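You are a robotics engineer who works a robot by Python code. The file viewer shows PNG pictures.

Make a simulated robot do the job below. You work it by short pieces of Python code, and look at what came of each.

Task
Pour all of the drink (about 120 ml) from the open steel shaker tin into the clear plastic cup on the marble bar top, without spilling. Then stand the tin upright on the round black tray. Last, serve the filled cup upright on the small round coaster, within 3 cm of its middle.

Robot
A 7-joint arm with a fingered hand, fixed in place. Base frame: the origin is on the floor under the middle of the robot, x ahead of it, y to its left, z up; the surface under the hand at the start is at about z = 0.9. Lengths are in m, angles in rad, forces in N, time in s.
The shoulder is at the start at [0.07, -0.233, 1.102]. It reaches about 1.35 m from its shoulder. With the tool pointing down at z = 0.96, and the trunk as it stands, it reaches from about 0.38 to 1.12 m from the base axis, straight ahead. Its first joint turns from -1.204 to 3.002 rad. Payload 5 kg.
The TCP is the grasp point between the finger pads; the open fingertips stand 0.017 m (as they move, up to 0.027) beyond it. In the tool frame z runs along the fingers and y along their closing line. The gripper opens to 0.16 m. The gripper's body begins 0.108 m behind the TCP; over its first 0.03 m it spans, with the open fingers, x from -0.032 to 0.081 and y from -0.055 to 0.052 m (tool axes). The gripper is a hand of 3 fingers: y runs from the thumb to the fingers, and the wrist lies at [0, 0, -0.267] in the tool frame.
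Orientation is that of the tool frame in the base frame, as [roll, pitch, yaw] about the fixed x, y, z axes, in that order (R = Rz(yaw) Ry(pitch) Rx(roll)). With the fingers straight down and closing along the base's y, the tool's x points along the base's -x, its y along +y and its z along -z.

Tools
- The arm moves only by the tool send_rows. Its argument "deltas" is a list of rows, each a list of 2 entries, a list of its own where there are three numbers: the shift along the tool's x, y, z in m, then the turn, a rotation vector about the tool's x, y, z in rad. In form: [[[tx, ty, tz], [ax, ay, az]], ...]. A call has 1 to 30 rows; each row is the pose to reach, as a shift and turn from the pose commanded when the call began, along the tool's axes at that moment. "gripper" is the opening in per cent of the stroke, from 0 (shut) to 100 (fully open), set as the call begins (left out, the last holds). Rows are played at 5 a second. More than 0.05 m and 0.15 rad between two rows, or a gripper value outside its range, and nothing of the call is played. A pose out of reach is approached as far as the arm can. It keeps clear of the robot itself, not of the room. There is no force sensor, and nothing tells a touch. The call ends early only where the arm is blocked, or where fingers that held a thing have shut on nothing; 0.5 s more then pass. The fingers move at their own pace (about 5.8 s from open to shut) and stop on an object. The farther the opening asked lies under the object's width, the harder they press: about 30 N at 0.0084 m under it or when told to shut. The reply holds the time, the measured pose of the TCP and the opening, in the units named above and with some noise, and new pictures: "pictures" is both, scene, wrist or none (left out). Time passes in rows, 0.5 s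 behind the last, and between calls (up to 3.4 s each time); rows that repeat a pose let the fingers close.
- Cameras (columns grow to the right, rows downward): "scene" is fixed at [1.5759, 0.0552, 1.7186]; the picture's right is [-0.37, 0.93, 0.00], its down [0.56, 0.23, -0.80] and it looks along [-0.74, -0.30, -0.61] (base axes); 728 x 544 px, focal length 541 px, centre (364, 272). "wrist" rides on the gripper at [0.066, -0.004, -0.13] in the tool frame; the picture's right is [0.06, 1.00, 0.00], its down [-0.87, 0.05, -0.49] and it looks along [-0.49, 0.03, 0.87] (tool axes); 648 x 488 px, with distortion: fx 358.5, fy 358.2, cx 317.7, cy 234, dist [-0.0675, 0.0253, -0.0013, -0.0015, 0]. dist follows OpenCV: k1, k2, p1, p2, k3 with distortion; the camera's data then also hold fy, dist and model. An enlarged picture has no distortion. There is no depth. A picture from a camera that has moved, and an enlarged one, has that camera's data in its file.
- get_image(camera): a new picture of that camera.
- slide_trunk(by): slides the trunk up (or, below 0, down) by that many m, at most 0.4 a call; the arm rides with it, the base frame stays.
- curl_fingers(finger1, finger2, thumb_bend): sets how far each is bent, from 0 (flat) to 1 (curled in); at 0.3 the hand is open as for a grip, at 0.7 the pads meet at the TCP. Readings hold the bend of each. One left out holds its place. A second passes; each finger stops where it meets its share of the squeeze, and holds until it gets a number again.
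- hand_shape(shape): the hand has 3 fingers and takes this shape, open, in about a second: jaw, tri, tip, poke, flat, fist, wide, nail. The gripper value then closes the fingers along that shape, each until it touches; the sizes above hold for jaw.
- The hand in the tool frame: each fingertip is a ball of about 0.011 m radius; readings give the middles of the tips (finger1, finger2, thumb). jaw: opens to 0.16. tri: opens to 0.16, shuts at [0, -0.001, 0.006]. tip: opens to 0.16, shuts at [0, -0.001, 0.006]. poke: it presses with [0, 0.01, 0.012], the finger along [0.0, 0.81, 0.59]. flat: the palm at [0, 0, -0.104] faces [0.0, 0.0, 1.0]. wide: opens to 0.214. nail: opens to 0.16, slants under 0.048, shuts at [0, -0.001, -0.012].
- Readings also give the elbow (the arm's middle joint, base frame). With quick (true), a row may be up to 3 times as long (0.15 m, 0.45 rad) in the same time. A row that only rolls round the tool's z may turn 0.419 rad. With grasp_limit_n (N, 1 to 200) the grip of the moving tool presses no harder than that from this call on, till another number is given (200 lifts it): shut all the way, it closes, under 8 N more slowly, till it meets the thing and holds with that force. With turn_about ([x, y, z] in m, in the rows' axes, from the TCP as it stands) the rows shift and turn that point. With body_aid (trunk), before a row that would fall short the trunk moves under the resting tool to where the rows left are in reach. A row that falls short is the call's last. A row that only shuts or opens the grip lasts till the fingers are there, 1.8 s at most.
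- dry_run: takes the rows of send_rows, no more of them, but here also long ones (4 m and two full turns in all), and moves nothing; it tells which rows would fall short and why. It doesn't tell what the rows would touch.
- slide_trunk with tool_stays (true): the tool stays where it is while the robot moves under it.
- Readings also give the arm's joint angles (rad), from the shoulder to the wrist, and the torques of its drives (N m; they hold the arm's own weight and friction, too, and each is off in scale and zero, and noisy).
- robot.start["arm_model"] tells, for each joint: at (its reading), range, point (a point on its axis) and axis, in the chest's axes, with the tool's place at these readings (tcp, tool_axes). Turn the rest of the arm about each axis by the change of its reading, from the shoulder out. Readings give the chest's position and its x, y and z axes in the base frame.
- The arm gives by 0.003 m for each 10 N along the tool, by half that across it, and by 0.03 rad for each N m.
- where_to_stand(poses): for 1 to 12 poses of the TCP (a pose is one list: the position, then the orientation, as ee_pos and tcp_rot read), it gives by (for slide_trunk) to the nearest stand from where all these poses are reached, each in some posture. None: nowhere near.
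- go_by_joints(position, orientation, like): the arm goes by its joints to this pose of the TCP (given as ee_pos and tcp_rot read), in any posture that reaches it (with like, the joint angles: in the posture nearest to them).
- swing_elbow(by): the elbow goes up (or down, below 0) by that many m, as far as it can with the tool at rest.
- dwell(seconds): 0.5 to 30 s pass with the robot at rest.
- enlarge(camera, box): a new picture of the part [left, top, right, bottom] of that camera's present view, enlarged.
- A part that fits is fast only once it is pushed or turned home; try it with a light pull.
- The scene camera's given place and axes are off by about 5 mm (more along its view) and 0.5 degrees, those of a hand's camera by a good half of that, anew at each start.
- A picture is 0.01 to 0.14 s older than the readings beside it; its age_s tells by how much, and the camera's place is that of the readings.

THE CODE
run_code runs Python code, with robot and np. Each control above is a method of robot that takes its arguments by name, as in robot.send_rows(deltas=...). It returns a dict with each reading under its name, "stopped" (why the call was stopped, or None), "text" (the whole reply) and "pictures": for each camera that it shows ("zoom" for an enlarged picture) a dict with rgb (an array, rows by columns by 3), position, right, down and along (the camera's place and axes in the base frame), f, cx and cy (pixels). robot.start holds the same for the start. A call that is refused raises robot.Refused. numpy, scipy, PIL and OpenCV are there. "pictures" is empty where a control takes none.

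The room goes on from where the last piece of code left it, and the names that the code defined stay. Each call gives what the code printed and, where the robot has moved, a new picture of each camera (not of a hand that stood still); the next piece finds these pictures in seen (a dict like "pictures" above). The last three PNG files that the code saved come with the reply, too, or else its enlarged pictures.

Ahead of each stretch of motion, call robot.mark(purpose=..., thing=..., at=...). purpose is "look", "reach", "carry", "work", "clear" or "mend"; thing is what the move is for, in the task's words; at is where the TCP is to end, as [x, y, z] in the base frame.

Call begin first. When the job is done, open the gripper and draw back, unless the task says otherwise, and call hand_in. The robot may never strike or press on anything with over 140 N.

Request:
begin()

```text
The code runs in /workdir/runs/start0.
t: 0.0
ee_pos: [0.4014, -0.5605, 1.2446]
tcp_rot: [3.139, -0.001, -3.14]
finger_gap: 0.1597
shape: jaw
bend: [0.3, 0.3, 0.3]
fingertips: [[0.0155, 0.0905, 0.0069], [-0.0151, 0.0908, 0.0074], [0.0001, -0.0919, 0.005]]
joint angles: [0.325, 2.564, -0.042, 1.998, -1.461, 1.005, 0.29]
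joint torques: [5.92, 26.83, 9.93, -13.85, -0.01, 0.02, 0.03]
elbow: [-0.0435, -0.5372, 1.5553]
trunk travel left (down, up): [-0.492, 0.448]
chest position: [0.0016, -0.0055, 1.1019]
chest axes: [[1.0, 0.0002, -0.0011], [-0.0002, 1.0, 0.0048], [0.0011, -0.0048, 1.0]]
at 0 s; pictures: scene, wrist
```

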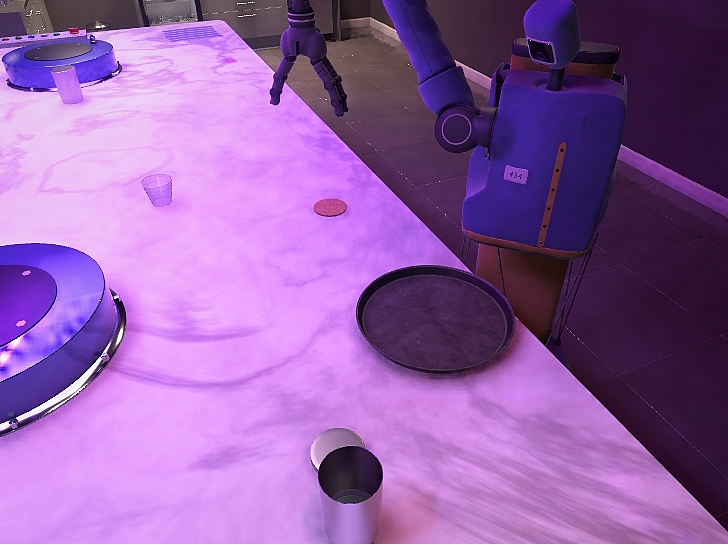

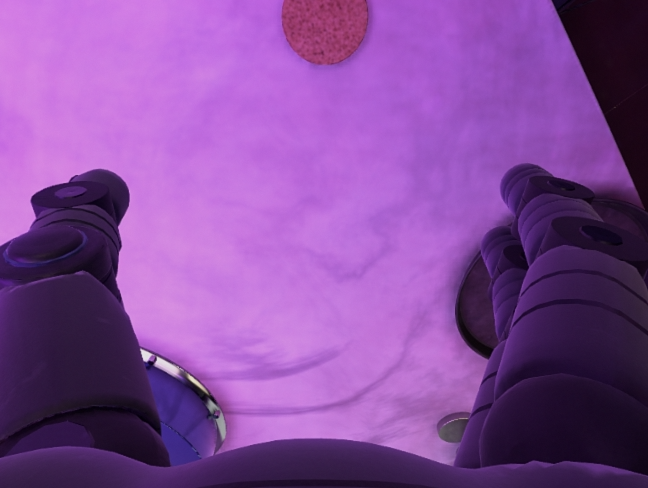

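```python
import json
s=robot.start
print({k:(v if k not in('pictures',) else None) for k,v in s.items()})
for k,p in s['pictures'].items():
    print(k,{a:b for a,b in p.items() if a!='rgb'})
from PIL import Image
Z={}
for n,b in dict(tin=[280,410,420,544],cup=[115,160,205,225],coaster=[290,180,370,235]).items():
    r=robot.enlarge(camera='scene',box=b); Z[n]=r['pictures']['zoom']
    Image.fromarray(Z[n]['rgb']).save(n+'.png')
    print(n,{a:b for a,b in Z[n].items() if a!='rgb'},Z[n]['rgb'].shape)
```

```text
{'stopped': None, 'text': 't: 0.0\nee_pos: [0.4014, -0.5605, 1.2446]\ntcp_rot: [3.139, -0.001, -3.14]\nfinger_gap: 0.1597\nshape: jaw\nbend: [0.3, 0.3, 0.3]\nfingertips: [[0.0155, 0.0905, 0.0069], [-0.0151, 0.0908, 0.0074], [0.0001, -0.0919, 0.005]]\njoint angles: [0.325, 2.564, -0.042, 1.998, -1.461, 1.005, 0.29]\njoint torques: [5.92, 26.83, 9.93, -13.85, -0.01, 0.02, 0.03]\nelbow: [-0.0435, -0.5372, 1.5553]\ntrunk travel left (down, up): [-0.492, 0.448]\nchest position: [0.0016, -0.0055, 1.1019]\nchest axes: [[1.0, 0.0002, -0.0011], [-0.0002, 1.0, 0.0048], [0.0011, -0.0048, 1.0]]', 't': 0.0, 'ee_pos': [0.4014, -0.5605, 1.2446], 'tcp_rot': [3.139, -0.001, -3.14], 'finger_gap': 0.1597, 'shape': 'jaw', 'bend': [0.3, 0.3, 0.3], 'fingertips': [[0.0155, 0.0905, 0.0069], [-0.0151, 0.0908, 0.0074], [0.0001, -0.0919, 0.005]], 'joint angles': [0.325, 2.564, -0.042, 1.998, -1.461, 1.005, 0.29], 'joint torques': [5.92, 26.83, 9.93, -13.85, -0.01, 0.02, 0.03], 'elbow': [-0.0435, -0.5372, 1.5553], 'trunk travel left (down, up)': [-0.492, 0.448], 'chest position': [0.0016, -0.0055, 1.1019], 'chest axes': [[1.0, 0.0002, -0.0011], [-0.0002, 1.0, 0.0048], [0.0011, -0.0048, 1.0]], 'pictures': None, 'arm_model': {'at': [0.32498, 2.56441, -0.04171, 1.99927, -1.46014, 1.00531, 0.28955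], 'range': [[-1.15192, 2.96706], [-0.40143, 2.56563], [-2.56563, 2.56563], [0.03491, 2.51327], [-1.46608, 1.46608], [-2.00713, 2.00713], [-3.00197, 3.00197]], 'point': [[0.0688, -0.14, 0.0013], [0.0688, -0.2279, 0.0017], [0.0235, -0.3192, 0.1359], [-0.0461, -0.5335, 0.4603], [0.375, -0.47, 0.4671], [0.3978, -0.5466, 0.4173], [0.3979, -0.5471, 0.3623]], 'axis': [[0.0, -1.0, 0.0048], [-0.9473, -0.0015, -0.3204], [-0.2685, -0.5418, 0.7965], [-0.1351, 0.8398, 0.5257], [0.1521, -0.5067, 0.8486], [0.9582, 0.2862, -0.0008], [0.0015, -0.0079, -1.0]], 'slides': [False, False, False, False, False, False, False], 'tcp': [0.3982, -0.5487, 0.1506], 'tool_axes': [[-1.0, -0.0007, -0.0015], [-0.0007, 1.0, -0.0079], [0.0015, -0.0079, -1.0]]}}
scene {'position': array([1.5759, 0.0552, 1.7186]), 'right': array([-0.3724,  0.9281,  0.    ]), 'down': array([ 0.5618,  0.2255, -0.796 ]), 'along': array([-0.7387, -0.2964, -0.6054]), 'f': 541.2, 'cx': 364.0, 'cy': 272.0, 'age_s': 0.03}
wrist {'position': array([ 0.3346, -0.5641,  1.3753]), 'right': array([-0.0621,  0.9981,  0.0031]), 'down': array([0.8697, 0.0526, 0.4907]), 'along': array([ 0.4896,  0.0332, -0.8713]), 'f': 358.5, 'cx': 317.7, 'cy': 234.0, 'fy': 358.2, 'dist': array([-0.0675,  0.0253, -0.0013, -0.0015,  0.    ]), 'model': 'radial', 'age_s': 0.036}
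tin {'position': array([1.5759, 0.0552, 1.7186]), 'right': array([-0.3724,  0.9281,  0.    ]), 'down': array([ 0.5618,  0.2255, -0.796 ]), 'along': array([-0.7387, -0.2964, -0.6054]), 'f': 2197.3, 'cx': 420.8, 'cy': -560.2, 'age_s': 0.03} (544, 728, 3)
cup {'position': array([1.5759, 0.0552, 1.7186]), 'right': array([-0.3724,  0.9281,  0.    ]), 'down': array([ 0.5618,  0.2255, -0.796 ]), 'along': array([-0.7387, -0.2964, -0.6054]), 'f': 4378.0, 'cx': 2014.1, 'cy': 915.1, 'age_s': 0.03} (544, 728, 3)
coaster {'position': array([1.5759, 0.0552, 1.7186]), 'right': array([-0.3724,  0.9281,  0.    ]), 'down': array([ 0.5618,  0.2255, -0.796 ]), 'along': array([-0.7387, -0.2964, -0.6054]), 'f': 4925.3, 'cx': 673.4, 'cy': 858.9, 'age_s': 0.03} (544, 728, 3)
at 0 s; pictures: tin.png, cup.png, coaster.png
```

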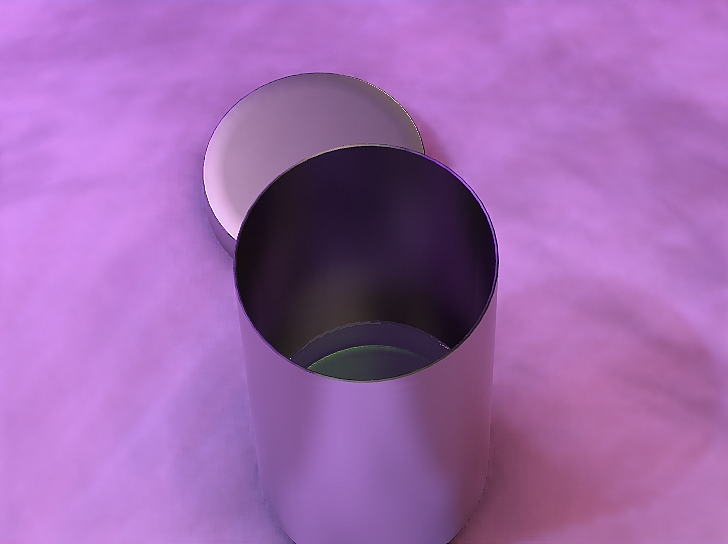

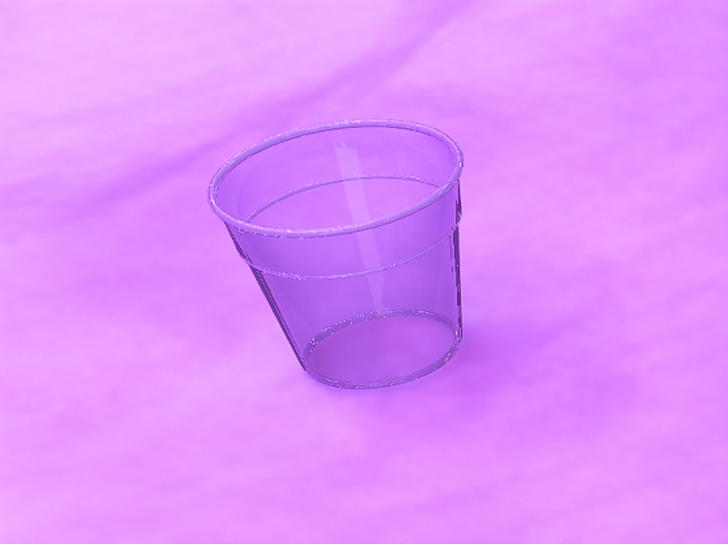

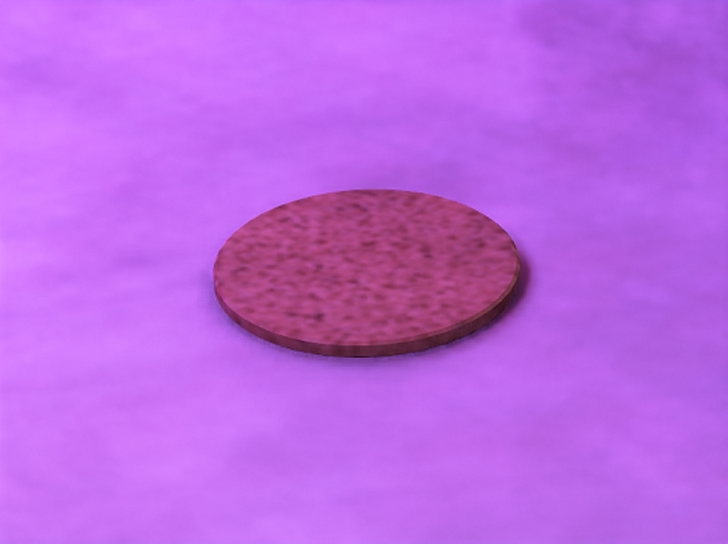

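```python
import cv2
from scipy.spatial.transform import Rotation as Rot
from scipy.optimize import least_squares
def ray(p,u,v):
    if 'dist' in p and p['dist'] is not None:
        K=np.array([[p['f'],0,p['cx']],[0,p.get('fy',p['f']),p['cy']],[0,0,1]])
        x,y=cv2.undistortPoints(np.array([[[u,v]]],float),K,np.array(p['dist'])).ravel()
    else:
        x,y=(u-p['cx'])/p['f'],(v-p['cy'])/p['f']
    d=p['along']+x*p['right']+y*p['down']
    return np.array(p['position']),d/np.linalg.norm(d)
def onz(p,u,v,z):
    o,d=ray(p,u,v); return o+d*(z-o[2])/d[2]
def proj(p,P):
    P=np.atleast_2d(P)-p['position']
    c=np.stack([P@p['right'],P@p['down'],P@p['along']],1)
    K=np.array([[p['f'],0,p['cx']],[0,p.get('fy',p['f']),p['cy']],[0,0,1]])
    return cv2.projectPoints(c,np.zeros(3),np.zeros(3),K,np.array(p.get('dist',np.zeros(5)),float))[0].reshape(-1,2)
def tri(rs):
    A=0;b=0
    for o,d in rs:
        M=np.eye(3)-np.outer(d,d);A=A+M;b=b+M@o
    P=np.linalg.solve(A,b)
    return P,[np.linalg.norm(np.cross(P-o,d)) for o,d in rs]
def circ(p,pts,z):
    P=np.array([onz(p,u,v,z) for u,v in pts])[:,:2]
    r=least_squares(lambda q:np.linalg.norm(P-q[:2],axis=1)-q[2],[*P.mean(0),.04])
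    return r.x.round(4),np.abs(r.fun).max().round(4)
S=s['pictures']['scene'];W=s['pictures']['wrist']
print(tri([ray(Z['coaster'],367,267),ray(W,325,20)]))
for z in (.88,.89,.9,.905,.91):
    print(z,circ(Z['coaster'],[(214,273),(375,189),(519,260),(360,346),(250,320),(480,314)],z),circ(W,[(282,15),(368,12),(325,65),(295,52),(355,50)],z))
print('cup base',circ(Z['cup'],[(303,362),(360,389),(462,337),(410,311),(340,322),(430,373)],.9))
for z in (.96,.97,.975,.98,.99): print('cup rim',z,circ(Z['cup'],[(208,197),(285,237),(464,162),(380,119),(280,137),(400,217)],z))
for z in (1.03,1.05,1.07,1.08): print('tin rim',z,circ(Z['tin'],[(234,262),(366,144),(498,262),(366,381),(275,345),(460,347)],z))
for z in (.9,.92,.93): print('lid',circ(Z['tin'],[(203,170),(320,72),(424,150),(234,238),(250,92)],z))
print(tri([ray(Z['tin'],314,163),ray(W,460,422)]))
print('tray',circ(S,[(356,312),(430,265),(516,325),(443,373)],.92))
print('edge',onz(S,228,22,.9),onz(S,728,530,.9))
for n,b in dict(tray=[340,250,530,390],far=[0,20,160,130],tin2=[300,480,400,544]).items():
    r=robot.enlarge(camera='scene',box=b); Z[n]=r['pictures']['zoom']
    Image.fromarray(Z[n]['rgb']).save(n+'.png')
```

```text
(array([ 0.31822836, -0.55592837,  0.90024475]), [np.float64(0.0010653355112619244), np.float64(0.0010653355112618596)])
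0.88 (array([ 0.2866, -0.5728,  0.051 ]), np.float64(0.0008)) (array([ 0.3155, -0.5549,  0.0518]), np.float64(0.0006))
0.89 (array([ 0.302 , -0.5653,  0.0504]), np.float64(0.0008)) (array([ 0.3159, -0.5551,  0.0507]), np.float64(0.0006))
0.9 (array([ 0.3174, -0.5578,  0.0497]), np.float64(0.0008)) (array([ 0.3162, -0.5553,  0.0497]), np.float64(0.0006))
0.905 (array([ 0.3251, -0.5541,  0.0494]), np.float64(0.0008)) (array([ 0.3164, -0.5554,  0.0492]), np.float64(0.0006))
0.91 (array([ 0.3328, -0.5503,  0.0491]), np.float64(0.0008)) (array([ 0.3166, -0.5555,  0.0486]), np.float64(0.0006))
cup base (array([ 0.4802, -1.0389,  0.0289]), np.float64(0.0008))
cup rim 0.96 (array([ 0.4638, -1.0556,  0.0452]), np.float64(0.0011))
cup rim 0.97 (array([ 0.4784, -1.041 ,  0.0446]), np.float64(0.0011))
cup rim 0.975 (array([ 0.4858, -1.0336,  0.0443]), np.float64(0.0011))
cup rim 0.98 (array([ 0.4931, -1.0263,  0.044 ]), np.float64(0.0011))
cup rim 0.99 (array([ 0.5078, -1.0117,  0.0434]), np.float64(0.0011))
tin rim 1.03 (array([ 1.178 , -0.1244,  0.0457]), np.float64(0.0008))
tin rim 1.05 (array([ 1.1895, -0.1192,  0.0443]), np.float64(0.0008))
tin rim 1.07 (array([ 1.2011, -0.114 ,  0.043 ]), np.float64(0.0008))
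tin rim 1.08 (array([ 1.2069, -0.1114,  0.0423]), np.float64(0.0008))
lid (array([ 1.071 , -0.1966,  0.0476]), np.float64(0.0))
lid (array([ 1.0834, -0.1904,  0.0465]), np.float64(0.0))
lid (array([ 1.0895, -0.1874,  0.0459]), np.float64(0.0))
(array([ 1.06973138, -0.19583309,  0.90001212]), [np.float64(0.0013658050473410132), np.float64(0.0013658050473408685)])
tray (array([ 0.6808, -0.1341,  0.1765]), np.float64(0.0013))
edge [-1.539531  -2.1274894  0.9      ] [0.97633161 0.41702901 0.9       ]
at 0 s; pictures: tray.png, far.png, tin2.png
```

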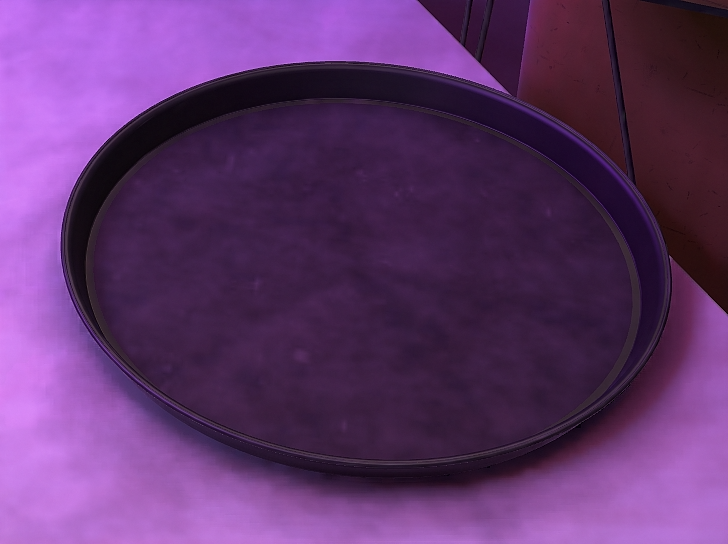

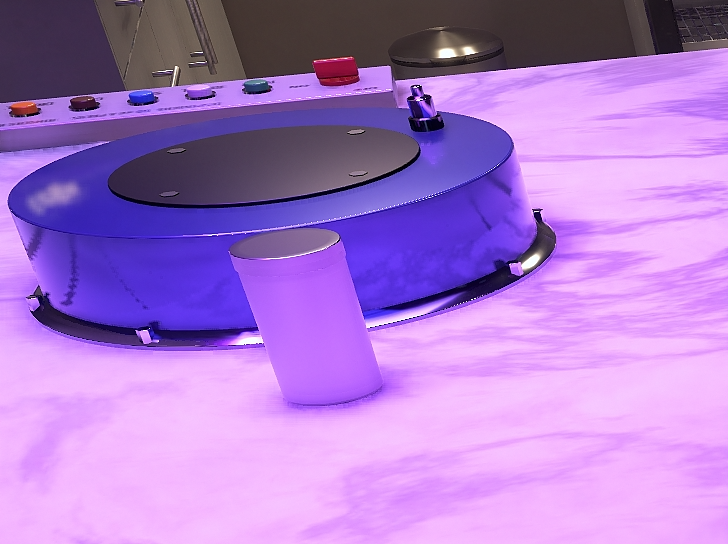

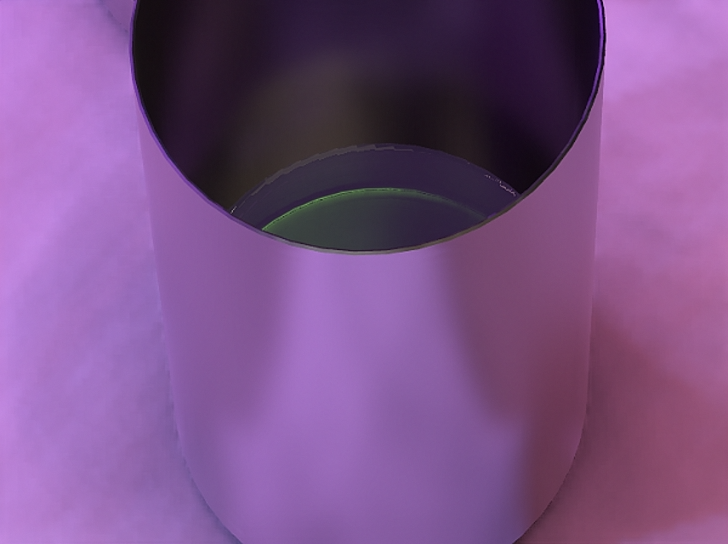

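```python
im=Z['tin2']['rgb']
Image.fromarray(np.clip((im[300:,:].astype(float)-40)*1.8,0,255).astype('uint8')).resize((1456,488),Image.BICUBIC).save('a.png')
for z in (.893,.897,.9):
    print(circ(Z['tin2'],[(190,474),(208,511),(235,542),(520,542),(555,499),(578,455)],z))
print(circ(Z['tray'],[(61,235),(335,61),(671,290),(400,465),(150,380),(600,405)],.92),circ(Z['tray'],[(92,270),(335,102),(634,290),(200,133),(520,150)],.9))
r=robot.enlarge(camera='wrist',box=[400,380,520,470]); Z['wl']=r['pictures']['zoom'];Image.fromarray(Z['wl']['rgb']).save('b.png')
r=robot.enlarge(camera='scene',box=[240,0,400,125]); Image.fromarray(r['pictures']['zoom']['rgb']).save('c.png')
print('blue ring',circ(S,[(125,320),(112,290),(100,375),(50,413),(0,437)],.897), 'blue top',[circ(S,[(0,246),(50,243),(103,280),(85,322),(0,382)],z) for z in (.95,.97,1.0,1.02)])
print('far tin',onz(S,72,100,.897))
```

```text
(array([ 1.177 , -0.1246,  0.0444]), np.float64(0.0002))
(array([ 1.1789, -0.1237,  0.0441]), np.float64(0.0002))
(array([ 1.1804, -0.123 ,  0.044 ]), np.float64(0.0002))
(array([ 0.6765, -0.1355,  0.1739]), np.float64(0.0029)) (array([ 0.6798, -0.1347,  0.1569]), np.float64(0.0021))
blue ring (array([ 1.1074, -0.9692,  0.2564]), np.float64(0.0021)) blue top [(array([ 1.0744, -1.0459,  0.2566]), np.float64(0.0029)), (array([ 1.0874, -1.0172,  0.2499]), np.float64(0.0028)), (array([ 1.107 , -0.9742,  0.2399]), np.float64(0.0027)), (array([ 1.12  , -0.9456,  0.2332]), np.float64(0.0026))]
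far tin [-0.09406032 -1.97026906  0.897     ]
at 0 s; pictures: a.png, b.png, c.png
```

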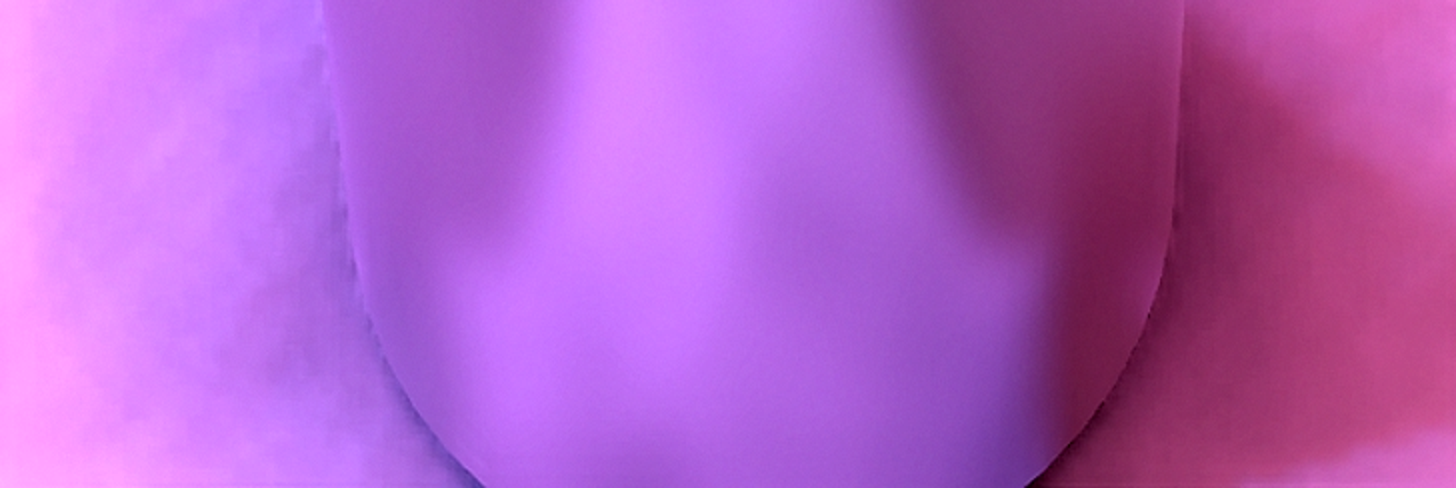

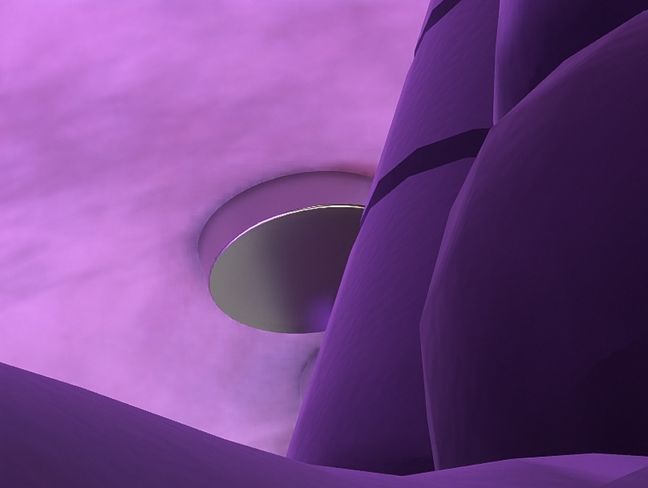

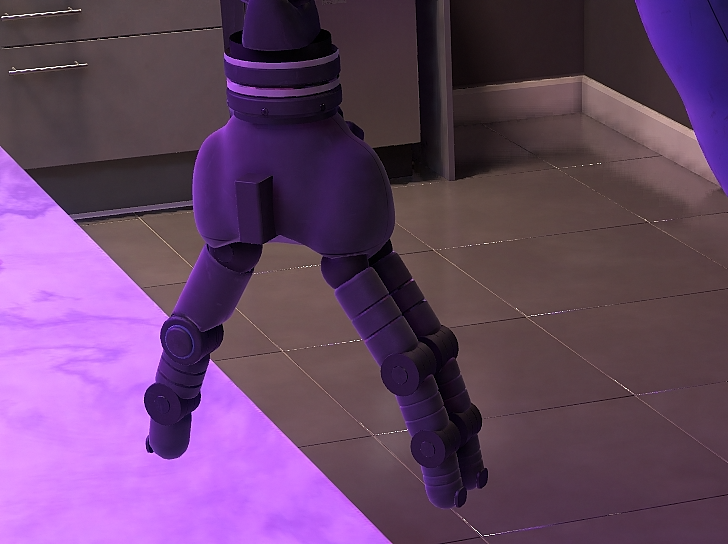

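```python
M=s['arm_model']
q0=np.array(M['at']);RNG=np.array(M['range']);PT=np.array(M['point']);AX=np.array(M['axis']);AX/=np.linalg.norm(AX,axis=1)[:,None]
CH=np.array(s['chest position']);CA=np.array(s['chest axes']).T
T0=np.array(M['tcp']);R0=Rot.from_matrix(np.array(M['tool_axes']).T).as_matrix()
def rv(a,t):
    K=np.array([[0,-a[2],a[1]],[a[2],0,-a[0]],[-a[1],a[0],0]]);return np.eye(3)+np.sin(t)*K+(1-np.cos(t))*K@K
def fk(q,dz=0):
    R=np.eye(3);t=np.zeros(3);pts=[];axs=[]
    for i in range(7):
        pts.append(R@PT[i]+t);axs.append(R@AX[i])
        Ri=rv(AX[i],q[i]-q0[i]); t=t+R@(PT[i]-Ri@PT[i]); R=R@Ri
    c=CH+[0,0,dz]
    return CA@(R@T0+t)+c,CA@R@R0,np.array(pts)@CA.T+c,np.array(axs)@CA.T
print(fk(q0)[:3])
def ik(p,R,qi,dz=0,w=.02,mid=0.0):
    def f(q):
        a,b,_,_=fk(q,dz)
        return np.r_[(a-p)*3,Rot.from_matrix(b@R.T).as_rotvec(),w*(q-qi),mid*((q-RNG.mean(1))/(RNG[:,1]-RNG[:,0])*2)**3]
    r=least_squares(f,np.clip(qi,RNG[:,0]+1e-3,RNG[:,1]-1e-3),bounds=(RNG[:,0],RNG[:,1]))
    return r.x,np.linalg.norm(r.fun[:6])
d2r=np.pi/180
def side(yaw,pit,up=True):
    z=np.array([np.cos(yaw*d2r)*np.cos(pit*d2r),np.sin(yaw*d2r)*np.cos(pit*d2r),-np.sin(pit*d2r)])
    y=np.array([np.sin(yaw*d2r),-np.cos(yaw*d2r),0])*(1 if up else -1)
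    return np.stack([np.cross(y,z),y,z],1)
np.set_printoptions(precision=3,suppress=True,linewidth=160)
TZ=.895
TIN=np.array([1.178,-.124]);CUP=np.array([.474,-1.045]);TRAY=np.array([.678,-.135]);COA=np.array([.317,-.556])
for up in (True,False):
  for pit in (15,30):
    for q7 in ((-2.8,2.8) if up else (0,)):
        qi=q0.copy();qi[6]=q7
        q,e=ik(np.r_[TIN,.97],side(8,pit,up),qi,w=.002,mid=.02);print(up,pit,'tin',q,round(e,3),fk(q)[2][3])
        q,e=ik(np.r_[CUP,1.02],side(-60,pit,up),q,w=.002,mid=.02);print(up,pit,'cup',q,round(e,3),fk(q)[2][3])
Pc=np.array(s['ee_pos']);Rc=Rot.from_euler('xyz',s['tcp_rot']).as_matrix()
def rows(poses,P=None,R=None):
    P=Pc if P is None else P;R=Rc if R is None else R
    return [[(R.T@(p-P)).tolist(),Rot.from_matrix(R.T@r).as_rotvec().tolist()] for p,r in poses]
print(robot.dry_run(deltas=rows([(np.array([1.0,-.15,1.08]),side(8,30,False)),(np.r_[TIN,.97],side(8,30,False))])))
```

```text
(array([ 0.4000754 , -0.55484324,  1.24942822]), array([[-1.00000014e+00, -9.02736493e-04,  4.04331410e-04],
       [-8.98715141e-04,  1.00000633e+00, -3.09907233e-03],
       [-4.00576111e-04, -3.09965514e-03, -1.00000724e+00]]), array([[ 0.07042943, -0.14549248,  1.10245232],
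       [ 0.07044745, -0.2333944 ,  1.1024304 ],
       [ 0.02531333, -0.32534762,  1.23624199],
       [-0.04388697, -0.54121866,  1.55968991],
       [ 0.37720781, -0.47766708,  1.5663315 ],
       [ 0.39996835, -0.55402348,  1.51613874],
       [ 0.40000795, -0.55425946,  1.46113623]]))
True 15 tin [-1.152  2.566  0.873  1.568 -0.137 -0.544 -2.494] 0.183 [ 0.525 -0.515  1.278]
True 15 cup [-0.956  1.042  1.35   1.979 -0.673 -0.993 -3.002] 0.002 [-0.13  -0.737  0.951]
True 15 tin [-1.152  2.547  0.627  1.763  0.59  -0.865  3.002] 0.651 [ 0.519 -0.529  1.269]
True 15 cup [ 0.472  0.459  1.132  1.995 -0.188 -1.306  1.483] 0.0 [ 0.307 -0.513  0.675]
True 30 tin [-1.152  2.566  0.987  1.507 -0.413 -0.344 -2.426] 0.196 [ 0.525 -0.513  1.282]
True 30 cup [-0.789  1.181  1.409  1.852 -1.352 -0.893 -2.602] 0.001 [-0.052 -0.767  0.972]
True 30 tin [-1.152  2.442  0.788  1.725  0.205 -0.624  3.002] 0.793 [ 0.49  -0.574  1.26 ]
True 30 cup [ 0.444  0.615  0.981  1.928  0.199 -1.623  1.289] 0.0 [ 0.279 -0.583  0.713]
False 15 tin [-1.152  2.566  0.873  1.568 -0.137 -0.544  0.647] 0.182 [ 0.525 -0.515  1.278]
False 15 cup [-0.139  0.795  1.131  1.974 -0.755 -1.161 -0.466] 0.0 [ 0.035 -0.658  0.735]
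False 30 tin [-1.152  2.566  0.987  1.507 -0.413 -0.344  0.716] 0.196 [ 0.525 -0.513  1.282]
False 30 cup [-0.752  1.177  1.391  1.85  -1.364 -0.902  0.531] 0.001 [-0.048 -0.766  0.966]
{'stopped': None, 'text': 'would fall short: row 2 (row 2: joint 1, 2 at its end (1 is at the shoulder); short by 0.094 m and 0.0 rad; another posture of the arm reaches the last pose; with body_aid the robot looks for a place from which the rows are in reach)\nfingertips at the last pose, as now bent (base frame): [[1.163, -0.035, 0.956], [1.178, -0.033, 0.982], [1.194, -0.215, 0.97]]', 'would fall short': 'row 2 (row 2: joint 1, 2 at its end (1 is at the shoulder); short by 0.094 m and 0.0 rad; another posture of the arm reaches the last pose; with body_aid the robot looks for a place from which the rows are in reach)', 'fingertips at the last pose, as now bent (base frame)': [[1.163, -0.035, 0.956], [1.178, -0.033, 0.982], [1.194, -0.215, 0.97]], 'pictures': {}}
at 0 s; pictures: scene, wrist
```

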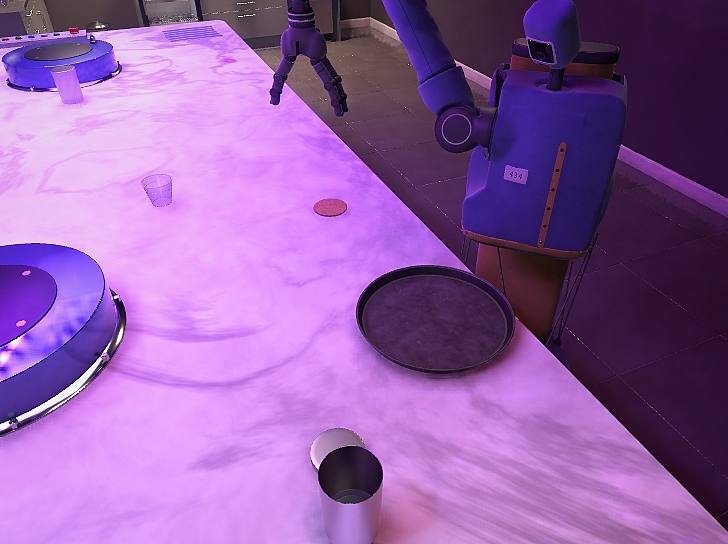

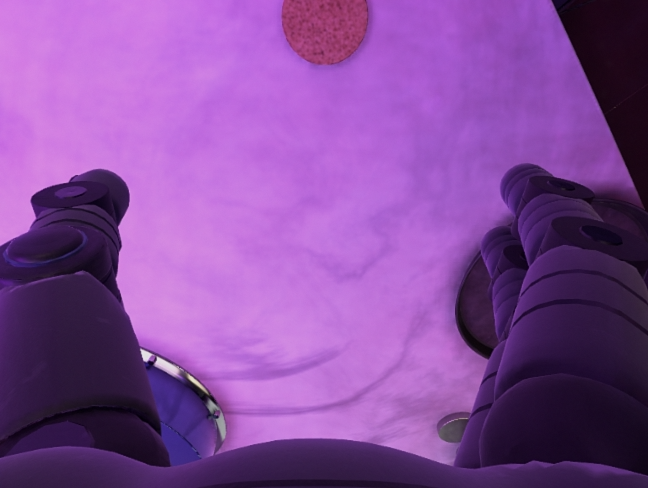

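```python
def jac(q,dz=0):
    p,R,pts,ax=fk(q,dz)
    return p,R,np.vstack([np.cross(ax,p-pts).T,ax.T]),pts
def margin(q): return np.minimum(q-RNG[:,0],RNG[:,1]-q)
def track(q,p,R,dz=0,it=30,k=0.0):
    q=q.copy()
    for i in range(it):
        a,b,J,_=jac(q,dz)
        e=np.r_[p-a,Rot.from_matrix(R@b.T).as_rotvec()]
        if np.linalg.norm(e)<1e-4 and i>2:break
        m=margin(q);g=np.where(m<.4,(.4-m),0)*np.sign(RNG.mean(1)-q)*(k if i<3 else 0)
        free=np.ones(7,bool)
        for _ in range(4):
            Jf=J*free;Ji=Jf.T@np.linalg.inv(Jf@Jf.T+1e-4*np.eye(6))
            dq=Ji@e+(np.eye(7)-Ji@Jf)@(g*free)
            bad=((q<=RNG[:,0]+1e-6)&(dq<0))|((q>=RNG[:,1]-1e-6)&(dq>0))
            if not (bad&free).any():break
            free&=~bad
        dq*=min(1,.3/max(1e-9,np.abs(dq).max()))
        q=np.clip(q+dq,RNG[:,0],RNG[:,1])
    a,b,_,_=fk(q,dz)
    return q,np.linalg.norm(np.r_[p-a,Rot.from_matrix(R@b.T).as_rotvec()])
rng=np.random.default_rng(0)
def best(p,R,dz=0,high=True,n=25):
    out=[]
    for i in range(n):
        q=rng.uniform(RNG[:,0],RNG[:,1]); q[1]=rng.uniform(1.7,2.5) if high else rng.uniform(0,1.4)
        if high:q[0]=rng.uniform(-1.1,1);q[2]=rng.uniform(-.5,1.5)
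        q[3]=1.7;q[4]*=.5;q[5]*=.5
        q,e=track(q,p,R,dz)
        if e<1e-3 and (q[1]>1.57)==high and fk(q,dz)[2][3][2]>1.02: out.append((margin(q)[:6].min(),q))
    if not out:return None
    m,q=max(out,key=lambda t:t[0]);return round(m,2),q.round(2),fk(q,dz)[2][3].round(2)
for dz in (0,-.08):
 for yaw in (25,40,55,70):
  for pit in (10,25):
    print(dz,yaw,pit,best(np.r_[TIN,.965],side(yaw,pit,False),dz))
for yaw in (-90,-60,-30,0):
  for pit in (10,25):
    print('cup',yaw,pit,best(np.r_[CUP,1.02],side(yaw,pit,False)))
for yaw in (20,45,70):
  for pit in (10,25):
    print('tray',yaw,pit,best(np.r_[TRAY,.97],side(yaw,pit,False)))
for yaw in (-60,-30,0,30):
  for pit in (30,45,60,90):
    print('coaster',yaw,pit,best(np.r_[COA,.945],side(yaw,pit,False)),'cup',best(np.r_[CUP,.94],side(yaw,pit,False)))
```

```text
0 25 10 None
0 25 25 None
0 40 10 None
0 40 25 None
0 55 10 None
0 55 25 None
0 70 10 None
0 70 25 None
-0.08 25 10 None
-0.08 25 25 None
-0.08 40 10 None
-0.08 40 25 None
-0.08 55 10 None
-0.08 55 25 None
-0.08 70 10 None
-0.08 70 25 None
cup -90 10 (np.float64(0.28), array([ 1.45,  1.75, -1.72,  1.86,  1.16, -1.73, -0.89]), array([ 0.  , -0.79,  1.11]))
cup -90 25 (np.float64(0.3), array([-0.1 ,  2.25, -0.48,  1.82, -1.17, -0.56,  1.89]), array([ 0.14, -0.68,  1.44]))
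cup -60 10 (np.float64(0.47), array([ 1.09,  2.09, -1.36,  2.  , -0.19, -0.93,  0.46]), array([-0.15, -0.74,  1.22]))
cup -60 25 (np.float64(0.56), array([ 1.46,  2.  , -1.3 ,  1.92, -0.91, -0.77,  0.66]), array([-0.13, -0.76,  1.13]))
cup -30 10 (np.float64(0.37), array([ 1.29,  2.2 , -1.55,  1.87,  0.05, -0.19,  0.13]), array([-0.22, -0.71,  1.19]))
cup -30 25 (np.float64(0.43), array([ 1.58,  2.14, -1.42,  1.81, -0.61, -0.16,  0.11]), array([-0.2 , -0.73,  1.1 ]))
cup 0 10 (np.float64(0.44), array([ 1.02,  2.13, -1.57,  1.54,  0.44,  0.54,  0.24]), array([-0.15, -0.73,  1.24]))
cup 0 25 (np.float64(0.51), array([ 1.75,  2.06, -1.43,  1.49, -0.84,  0.45, -0.36]), array([-0.16, -0.75,  1.07]))
tray 20 10 None
tray 20 25 None
tray 45 10 (np.float64(0.07), array([-0.73,  2.24,  0.15,  2.45,  0.68, -0.35, -0.09]), array([ 0.33, -0.67,  1.34]))
tray 45 25 (np.float64(0.07), array([-1.08,  1.91,  1.05,  2.44, -0.33, -0.32,  0.23]), array([ 0.27, -0.75,  1.19]))
tray 70 10 (np.float64(0.29), array([-0.74,  2.2 ,  0.2 ,  2.22,  0.59,  0.26, -0.03]), array([ 0.32, -0.68,  1.33]))
tray 70 25 (np.float64(0.28), array([-0.59,  2.24,  0.24,  2.24,  0.27,  0.26,  0.07]), array([ 0.3 , -0.67,  1.38]))
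coaster -60 30 None cup (np.float64(0.57), array([ 1.36,  2.  , -1.38,  1.9 , -0.82, -0.73,  0.7 ]), array([-0.12, -0.76,  1.15]))
coaster -60 45 None cup (np.float64(0.4), array([ 0.42,  2.16, -0.88,  1.81, -0.68, -0.26,  1.06]), array([-0.03, -0.72,  1.38]))
coaster -60 60 None cup (np.float64(0.49), array([ 0.41,  2.08, -0.72,  1.62, -0.97,  0.02,  0.96]), array([-0.  , -0.74,  1.34]))
coaster -60 90 (np.float64(0.03), array([ 0.59,  2.25, -0.48,  2.49, -1.23,  0.49,  1.7 ]), array([-0.09, -0.68,  1.4 ])) cup (np.float64(0.4), array([-0.26,  2.16, -0.48,  1.15, -1.07,  0.83,  0.78]), array([ 0.18, -0.71,  1.38]))
coaster -30 30 None cup (np.float64(0.44), array([ 1.73,  2.12, -1.58,  1.79, -0.67, -0.2 ,  0.05]), array([-0.19, -0.73,  1.06]))
coaster -30 45 None cup (np.float64(0.53), array([ 1.33,  2.03, -1.28,  1.69, -0.86, -0.05,  0.22]), array([-0.14, -0.75,  1.17]))
coaster -30 60 None cup (np.float64(0.54), array([ 0.73,  2.03, -0.9 ,  1.55, -0.93,  0.2 ,  0.33]), array([-0.06, -0.75,  1.28]))
coaster -30 90 (np.float64(0.03), array([ 0.71,  2.11, -0.46,  2.49, -1.43,  0.49,  1.17]), array([-0.08, -0.72,  1.33])) cup (np.float64(0.22), array([-0.38,  2.34, -0.79,  1.26, -0.4 ,  1.  ,  0.71]), array([ 0.23, -0.66,  1.44]))
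coaster 0 30 None cup (np.float64(0.51), array([ 1.94,  2.05, -1.59,  1.46, -0.95,  0.36, -0.48]), array([-0.14, -0.75,  1.02]))
coaster 0 45 None cup (np.float64(0.55), array([ 1.11,  2.02, -1.22,  1.46, -0.74,  0.51, -0.23]), array([-0.11, -0.76,  1.21]))
coaster 0 60 None cup (np.float64(0.55), array([ 0.62,  2.02, -0.9 ,  1.39, -0.85,  0.57, -0.2 ]), array([-0.04, -0.75,  1.29]))
coaster 0 90 (np.float64(0.03), array([ 0.55,  2.3 , -0.49,  2.49, -1.16,  0.49,  0.65]), array([-0.09, -0.67,  1.43])) cup (np.float64(0.37), array([-0.26,  2.15, -0.46,  1.14, -1.1 ,  0.81, -0.29]), array([ 0.18, -0.71,  1.38]))
coaster 30 30 (np.float64(0.02), array([ 1.74,  2.54, -1.47,  2.44, -0.83,  0.57, -0.3 ]), array([-0.37, -0.58,  1.03])) cup (np.float64(0.69), array([ 0.99,  1.87, -1.25,  1.08, -0.69,  1.19, -0.71]), array([-0.03, -0.78,  1.18]))
coaster 30 45 (np.float64(0.04), array([ 1.45,  2.46, -1.27,  2.47, -0.84,  0.51, -0.19]), array([-0.34, -0.62,  1.16])) cup (np.float64(0.65), array([ 0.57,  1.92, -0.94,  1.11, -0.8 ,  1.09, -0.76]), array([ 0.  , -0.77,  1.25]))
coaster 30 60 (np.float64(0.02), array([ 0.84,  2.53, -1.05,  2.49, -0.55,  0.48, -0.08]), array([-0.25, -0.58,  1.41])) cup (np.float64(0.55), array([ 0.21,  2.02, -0.76,  1.15, -0.79,  1.02, -0.71]), array([ 0.05, -0.75,  1.32]))
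coaster 30 90 (np.float64(0.03), array([ 0.69,  2.13, -0.46,  2.49, -1.4 ,  0.49,  0.12]), array([-0.08, -0.72,  1.34])) cup (np.float64(0.38), array([-0.27,  2.18, -0.51,  1.16, -1.01,  0.85, -0.75]), array([ 0.19, -0.7 ,  1.39]))
at 0 s; pictures: none, as the robot has not moved
```

```python
def b2(*a,**k):
    r=best(*a,**k); return None if r is None else f"m{r[0]:.2f} q{r[1]} el{r[2]}"
for dz in (0.1,.25,.4):
  print('--- dz',dz)
  for yaw in (0,20,40):
    for pit in (10,25):
      print('tin',yaw,pit,b2(np.r_[TIN,.965],side(yaw,pit,True),dz,False))
  for yaw in (-60,-30,0):
    for pit in (10,25):
      print('pour',yaw,pit,b2(np.r_[CUP,1.02],side(yaw,pit,True),dz,False))
  for yaw in (20,45):
    for pit in (10,25):
      print('tray',yaw,pit,b2(np.r_[TRAY,.97],side(yaw,pit,True),dz,False))
  for yaw in (-50,0):
    for pit in (30,50):
      print('coaster',yaw,pit,b2(np.r_[COA,.945],side(yaw,pit,True),dz,False),'cup',b2(np.r_[CUP,.94],side(yaw,pit,True),dz,False))
```

```text
--- dz 0.1
tin 0 10 m0.94 q[ 1.29  0.54 -1.5   1.41  0.1  -0.85  3.  ] el[ 0.55 -0.49  1.07]
tin 0 25 m0.49 q[ 1.77  0.43 -2.08  1.36 -0.46 -0.64 -2.36] el[ 0.59 -0.44  1.29]
tin 20 10 m1.04 q[ 1.3   0.63 -1.49  1.38  0.01 -0.4   3.  ] el[ 0.53 -0.54  1.08]
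tin 20 25 m0.98 q[ 1.25  0.58 -1.18  1.33 -0.48 -0.46  3.  ] el[ 0.54 -0.51  1.06]
tin 40 10 m1.01 q[ 1.36  0.65 -1.56  1.22 -0.02  0.11  3.  ] el[ 0.53 -0.54  1.1 ]
tin 40 25 m1.01 q[ 1.39  0.61 -1.4   1.18 -0.46  0.05  2.93] el[ 0.55 -0.52  1.12]
pour -60 10 m0.54 q[ 1.34  0.17  1.73  1.97 -0.15 -1.12  0.23] el[ 0.6  -0.37  1.07]
pour -60 25 m0.58 q[ 1.83  0.3   1.73  1.93  0.71 -0.88 -0.96] el[ 0.58 -0.44  1.33]
pour -30 10 m0.24 q[ 1.25  0.43  1.62  1.82  0.57 -1.77 -0.45] el[ 0.54 -0.5   1.05]
pour -30 25 m0.25 q[ 2.43  0.73  1.79  1.75  1.21 -0.54 -2.14] el[ 0.33 -0.64  1.49]
pour 0 10 m0.01 q[ 2.9   1.14  1.74  1.35  1.46 -0.01 -2.49] el[ 0.13 -0.76  1.4 ]
pour 0 25 m0.20 q[-0.95  1.04  1.43  1.45 -1.    0.31  2.57] el[-0.13 -0.74  1.05]
tray 20 10 None
tray 20 25 None
tray 45 10 m0.13 q[ 1.72  1.22 -2.28  2.39  0.38 -0.32  2.81] el[ 0.29 -0.75  1.21]
tray 45 25 None
coaster -50 30 None cup m0.42 q[ 1.7   0.42  1.73  1.84  1.05 -0.96 -1.23] el[ 0.57 -0.5   1.26]
coaster -50 50 None cup m0.62 q[ 2.14  0.51  1.84  1.73  0.85 -0.3  -1.43] el[ 0.47 -0.54  1.45]
coaster 0 30 None cup m0.03 q[ 2.93  1.08  1.8   1.41  1.08  0.22 -2.53] el[ 0.13 -0.75  1.43]
coaster 0 50 None cup m0.19 q[ 2.35  0.86  1.82  1.35  1.27  0.12 -2.22] el[ 0.32 -0.68  1.43]
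--- dz 0.25
tin 0 10 m0.88 q[ 1.21  0.47 -1.67  1.25  0.32 -0.77  3.  ] el[ 0.55 -0.46  1.17]
tin 0 25 m0.69 q[ 1.46  0.45 -1.87  1.26 -0.24 -0.73 -2.7 ] el[ 0.59 -0.45  1.28]
tin 20 10 m0.96 q[ 1.16  0.56 -1.54  1.23  0.2  -0.3   2.92] el[ 0.52 -0.5   1.15]
tin 20 25 m0.96 q[ 1.19  0.56 -1.39  1.24 -0.23 -0.37  2.98] el[ 0.53 -0.5   1.17]
tin 40 10 m0.97 q[ 1.15  0.57 -1.46  1.06  0.04  0.2   2.85] el[ 0.52 -0.5   1.16]
tin 40 25 m0.97 q[ 1.3   0.56 -1.55  1.08 -0.24  0.12  2.93] el[ 0.55 -0.5   1.22]
pour -60 10 m0.28 q[ 1.67  0.42  2.29  1.85 -0.55 -1.15 -0.15] el[ 0.57 -0.49  1.38]
pour -60 25 m0.64 q[ 1.56  0.29  1.92  1.87  0.34 -1.01 -0.54] el[ 0.6  -0.43  1.33]
pour -30 10 m0.34 q[-0.82  0.76  0.97  1.73 -0.19 -0.13  2.64] el[-0.2  -0.64  1.07]
pour -30 25 m0.54 q[-0.61  0.76  1.13  1.72 -0.73 -0.35  2.65] el[-0.14 -0.64  1.03]
pour 0 10 m0.17 q[-0.98  0.95  1.    1.4  -0.32  0.59  2.63] el[-0.17 -0.71  1.17]
pour 0 25 m0.31 q[-0.54  0.91  1.21  1.34 -1.15  0.16  2.27] el[-0.08 -0.7   1.07]
tray 20 10 m0.19 q[ 1.05  0.95 -2.05  2.32  1.14 -0.69  2.18] el[ 0.37 -0.67  1.16]
tray 20 25 m0.12 q[ 1.44  0.95 -2.28  2.39  0.73 -0.99  2.65] el[ 0.41 -0.67  1.28]
tray 45 10 m0.29 q[ 1.09  1.18 -1.89  2.22  0.47 -0.2   2.57] el[ 0.29 -0.74  1.23]
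tray 45 25 m0.23 q[ 0.26  1.02 -0.58  2.28 -0.47 -0.4   2.68] el[ 0.18 -0.7   1.06]
coaster -50 30 None cup m0.66 q[ 1.15  0.25  1.79  1.77  0.37 -1.22 -0.21] el[ 0.55 -0.41  1.13]
coaster -50 50 None cup m0.54 q[ 1.9   0.59  2.02  1.66  0.78 -0.47 -1.37] el[ 0.5  -0.57  1.48]
coaster 0 30 m0.03 q[ 2.8   1.28  1.61  2.48  1.4  -0.14  2.53] el[ 0.11 -0.78  1.47] cup m0.43 q[-0.61  0.92  1.07  1.3  -1.04  0.19  2.26] el[-0.09 -0.7   1.09]
coaster 0 50 None cup m0.33 q[-0.78  1.12  1.05  1.3  -1.14  0.07  2.44] el[-0.07 -0.75  1.18]
--- dz 0.4
tin 0 10 m0.70 q[ 0.83  0.3  -1.17  0.97  0.45 -0.43  2.53] el[ 0.48 -0.37  1.14]
tin 0 25 m0.79 q[ 1.05  0.39 -1.45  1.06  0.05 -0.66  3.  ] el[ 0.54 -0.41  1.24]
tin 20 10 m0.82 q[ 0.92  0.42 -1.33  0.96  0.26 -0.1   2.72] el[ 0.5  -0.43  1.19]
tin 20 25 m0.83 q[ 0.94  0.43 -1.14  1.03 -0.13 -0.27  2.66] el[ 0.5  -0.44  1.2 ]
tin 40 10 m0.71 q[ 0.93  0.39 -1.13  0.75 -0.09  0.39  2.5 ] el[ 0.51 -0.41  1.2 ]
tin 40 25 m0.81 q[ 1.21  0.44 -1.75  0.84  0.01  0.24  3.  ] el[ 0.56 -0.44  1.31]
pour -60 10 m0.74 q[-0.42  0.54  0.64  1.67  0.35 -0.51  2.19] el[-0.09 -0.54  1.06]
pour -60 25 m0.51 q[ 0.78  0.1   1.71  1.72 -0.21 -0.92  0.73] el[ 0.46 -0.33  1.1 ]
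pour -30 10 m0.79 q[-0.36  0.48  1.03  1.52 -0.5  -0.07  2.14] el[-0.08 -0.52  1.04]
pour -30 25 m0.72 q[-0.33  0.55  1.09  1.56 -0.74 -0.36  2.25] el[-0.06 -0.55  1.06]
pour 0 10 m0.61 q[-0.54  0.83  0.89  1.14 -0.74  0.58  2.14] el[-0.09 -0.67  1.18]
pour 0 25 m0.51 q[-0.53  0.87  0.98  1.2  -0.96  0.29  2.13] el[-0.08 -0.68  1.2 ]
tray 20 10 m0.43 q[ 0.68  0.9  -1.79  2.06  1.03 -0.47  2.23] el[ 0.3  -0.65  1.2 ]
tray 20 25 m0.35 q[ 0.96  0.93 -1.99  2.17  0.81 -0.79  2.45] el[ 0.36 -0.66  1.28]
tray 45 10 m0.53 q[-0.17  0.56 -0.2   1.99 -0.48 -0.03  2.07] el[ 0.03 -0.53  1.02]
tray 45 25 m0.44 q[-0.1   0.55 -0.15  2.07 -0.73 -0.35  2.21] el[ 0.06 -0.52  1.02]
coaster -50 30 m0.11 q[-0.85  0.48 -0.14  2.4   1.22 -0.68  1.76] el[-0.28 -0.49  1.14] cup m0.69 q[-0.46  0.61  0.75  1.6  -0.22 -0.6   2.46] el[-0.1  -0.58  1.09]
coaster -50 50 m0.04 q[-0.84  0.94 -0.25  2.48  1.34 -1.22  2.03] el[-0.16 -0.68  1.25] cup m0.66 q[ 0.44  0.26  1.36  1.56  0.01 -1.29  0.96] el[ 0.3  -0.41  1.02]
coaster 0 30 m0.28 q[-0.67 -0.05  1.08  2.23 -1.09 -0.17  2.1 ] el[-0.27 -0.24  1.05] cup m0.59 q[-0.32  1.57 -1.02  1.1   0.87  0.31 -2.79] el[ 0.08 -0.79  1.46]
coaster 0 50 m0.17 q[ 2.33  1.28  2.22  2.35  1.01 -0.46  2.79] el[ 0.18 -0.78  1.57] cup m0.49 q[-0.59  1.06  0.74  1.15 -0.98  0.1   2.3 ] el[-0.05 -0.74  1.28]
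at 0 s; pictures: none, as the robot has not moved
```

```python
q=q0.copy();p0,r0,_,_=fk(q)
for dz in np.linspace(0,.4,21):
    q,e=track(q,p0,r0,dz,k=.05)
print(q,e,fk(q,.4)[2][3])
RG=side(20,15);PG=np.r_[TIN,.962];PRE=PG-.17*RG[:,2]+[0,0,.015]
qg,e=track(np.array([.7,.5,-.9,1.4,-.2,-.2,2.6]),PRE,RG,.4);print(qg,e,fk(qg,.4)[2][3],PRE)
for qa in (q,q0):
  for t in np.linspace(0,1,9):
    a,b,pts,_=fk(qa+(qg-qa)*t,.4);print(round(t,2),a,b[:,2],pts[3])
def eul(R): return Rot.from_matrix(R).as_euler('xyz').tolist()
print(robot.where_to_stand(poses=[list(PG)+eul(RG),[.42,-1.1,1.02]+eul(side(-45,15)),[.72,-.13,.97]+eul(side(35,15)),[*COA,.945]+eul(side(-20,25)),[*CUP,.94]+eul(side(-45,25))])['text'])
```

```text
[ 0.224  2.116 -0.374  2.399 -1.1    0.271  0.728] 3.2784382875164626e-06 [ 0.043 -0.721  1.783]
[ 0.599  0.66  -0.881  1.556  0.017 -0.365  2.473] 1.2115916070249918e-06 [ 0.35  -0.555  1.135] [ 1.024 -0.18   1.021]
0.0 [ 0.4   -0.555  1.249] [ 0.    -0.003 -1.   ] [ 0.043 -0.721  1.783]
0.12 [ 0.494 -0.53   1.208] [ 0.193  0.178 -0.965] [ 0.054 -0.764  1.689]
0.25 [ 0.588 -0.504  1.176] [ 0.37   0.318 -0.873] [ 0.076 -0.789  1.592]
0.38 [ 0.679 -0.475  1.148] [ 0.523  0.409 -0.747] [ 0.108 -0.795  1.495]
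0.5 [ 0.764 -0.441  1.12 ] [ 0.649  0.452 -0.612] [ 0.148 -0.782  1.401]
0.62 [ 0.843 -0.397  1.092] [ 0.746  0.454 -0.487] [ 0.195 -0.75   1.316]
0.75 [ 0.914 -0.34   1.065] [ 0.819  0.426 -0.383] [ 0.246 -0.7    1.241]
0.88 [ 0.975 -0.268  1.04 ] [ 0.872  0.381 -0.307] [ 0.299 -0.634  1.18 ]
1.0 [ 1.024 -0.18   1.021] [ 0.908  0.33  -0.259] [ 0.35  -0.555  1.135]
0.0 [ 0.4   -0.555  1.649] [ 0.    -0.003 -1.   ] [-0.044 -0.541  1.96 ]
0.12 [ 0.478 -0.622  1.571] [ 0.174  0.127 -0.977] [-0.029 -0.646  1.872]
0.25 [ 0.568 -0.659  1.48 ] [ 0.348  0.253 -0.903] [ 0.001 -0.726  1.766]
0.38 [ 0.665 -0.662  1.383] [ 0.507  0.355 -0.785] [ 0.044 -0.777  1.647]
0.5 [ 0.762 -0.63   1.288] [ 0.641  0.419 -0.643] [ 0.098 -0.795  1.523]
0.62 [ 0.853 -0.564  1.199] [ 0.747  0.439 -0.5  ] [ 0.16  -0.78   1.404]
0.75 [ 0.932 -0.465  1.122] [ 0.824  0.42  -0.379] [ 0.226 -0.733  1.295]
0.88 [ 0.991 -0.335  1.061] [ 0.877  0.378 -0.297] [ 0.291 -0.656  1.204]
1.0 [ 1.024 -0.18   1.021] [ 0.908  0.33  -0.259] [ 0.35  -0.555  1.135]
by: 0.3
at 0 s; pictures: scene, wrist
```

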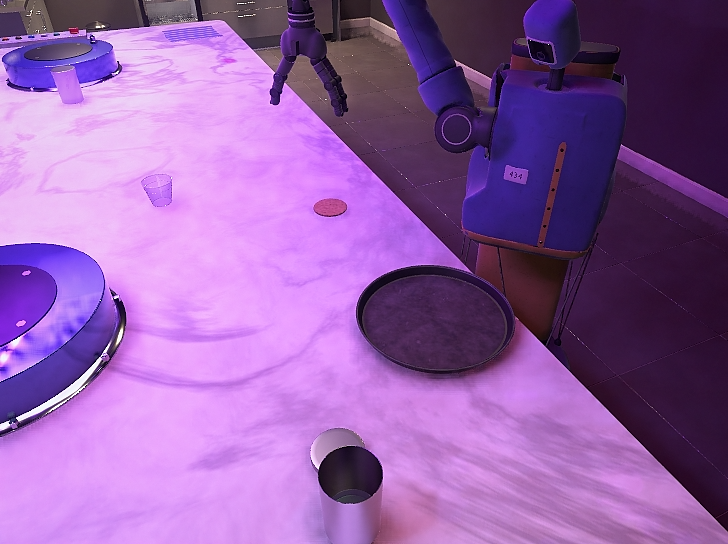

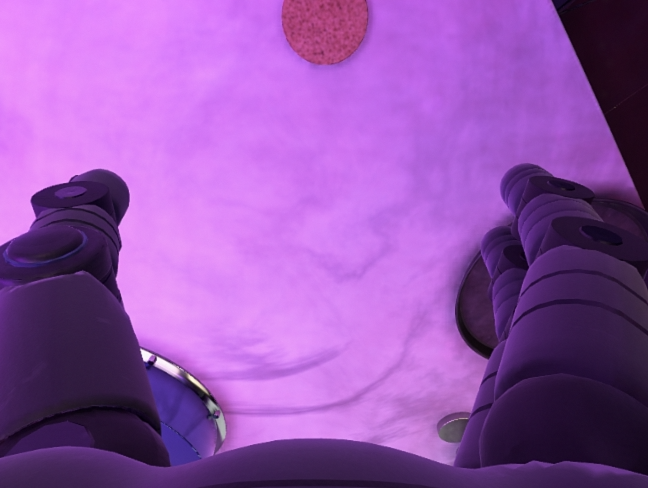

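```python
robot.mark(purpose='reach',thing='open steel shaker tin',at=PG.tolist())
r=robot.slide_trunk(by=.4,tool_stays=True);print(r['text'])
```

```text
t: 6.4
ee_pos: [0.4008, -0.5606, 1.2429]
tcp_rot: [3.138, -0.002, -3.14]
finger_gap: 0.1598
shape: jaw
bend: [0.3, 0.3, 0.3]
fingertips: [[0.0155, 0.0896, 0.0068], [-0.0152, 0.09, 0.0063], [0.0001, -0.0919, 0.005]]
joint angles: [0.284, 2.04, -0.361, 2.4, -1.206, 0.267, 0.726]
joint torques: [10.4, 38.86, 14.09, -4.43, -0.08, 0.08, 0.07]
elbow: [0.0359, -0.7398, 1.7443]
trunk travel left (down, up): [-0.892, 0.048]
chest position: [0.0027, -0.0085, 1.4992]
chest axes: [[1.0, 0.0, -0.0014], [0.0, 1.0, 0.0058], [0.0014, -0.0058, 1.0]]
at 6 s; pictures: scene, wrist
```

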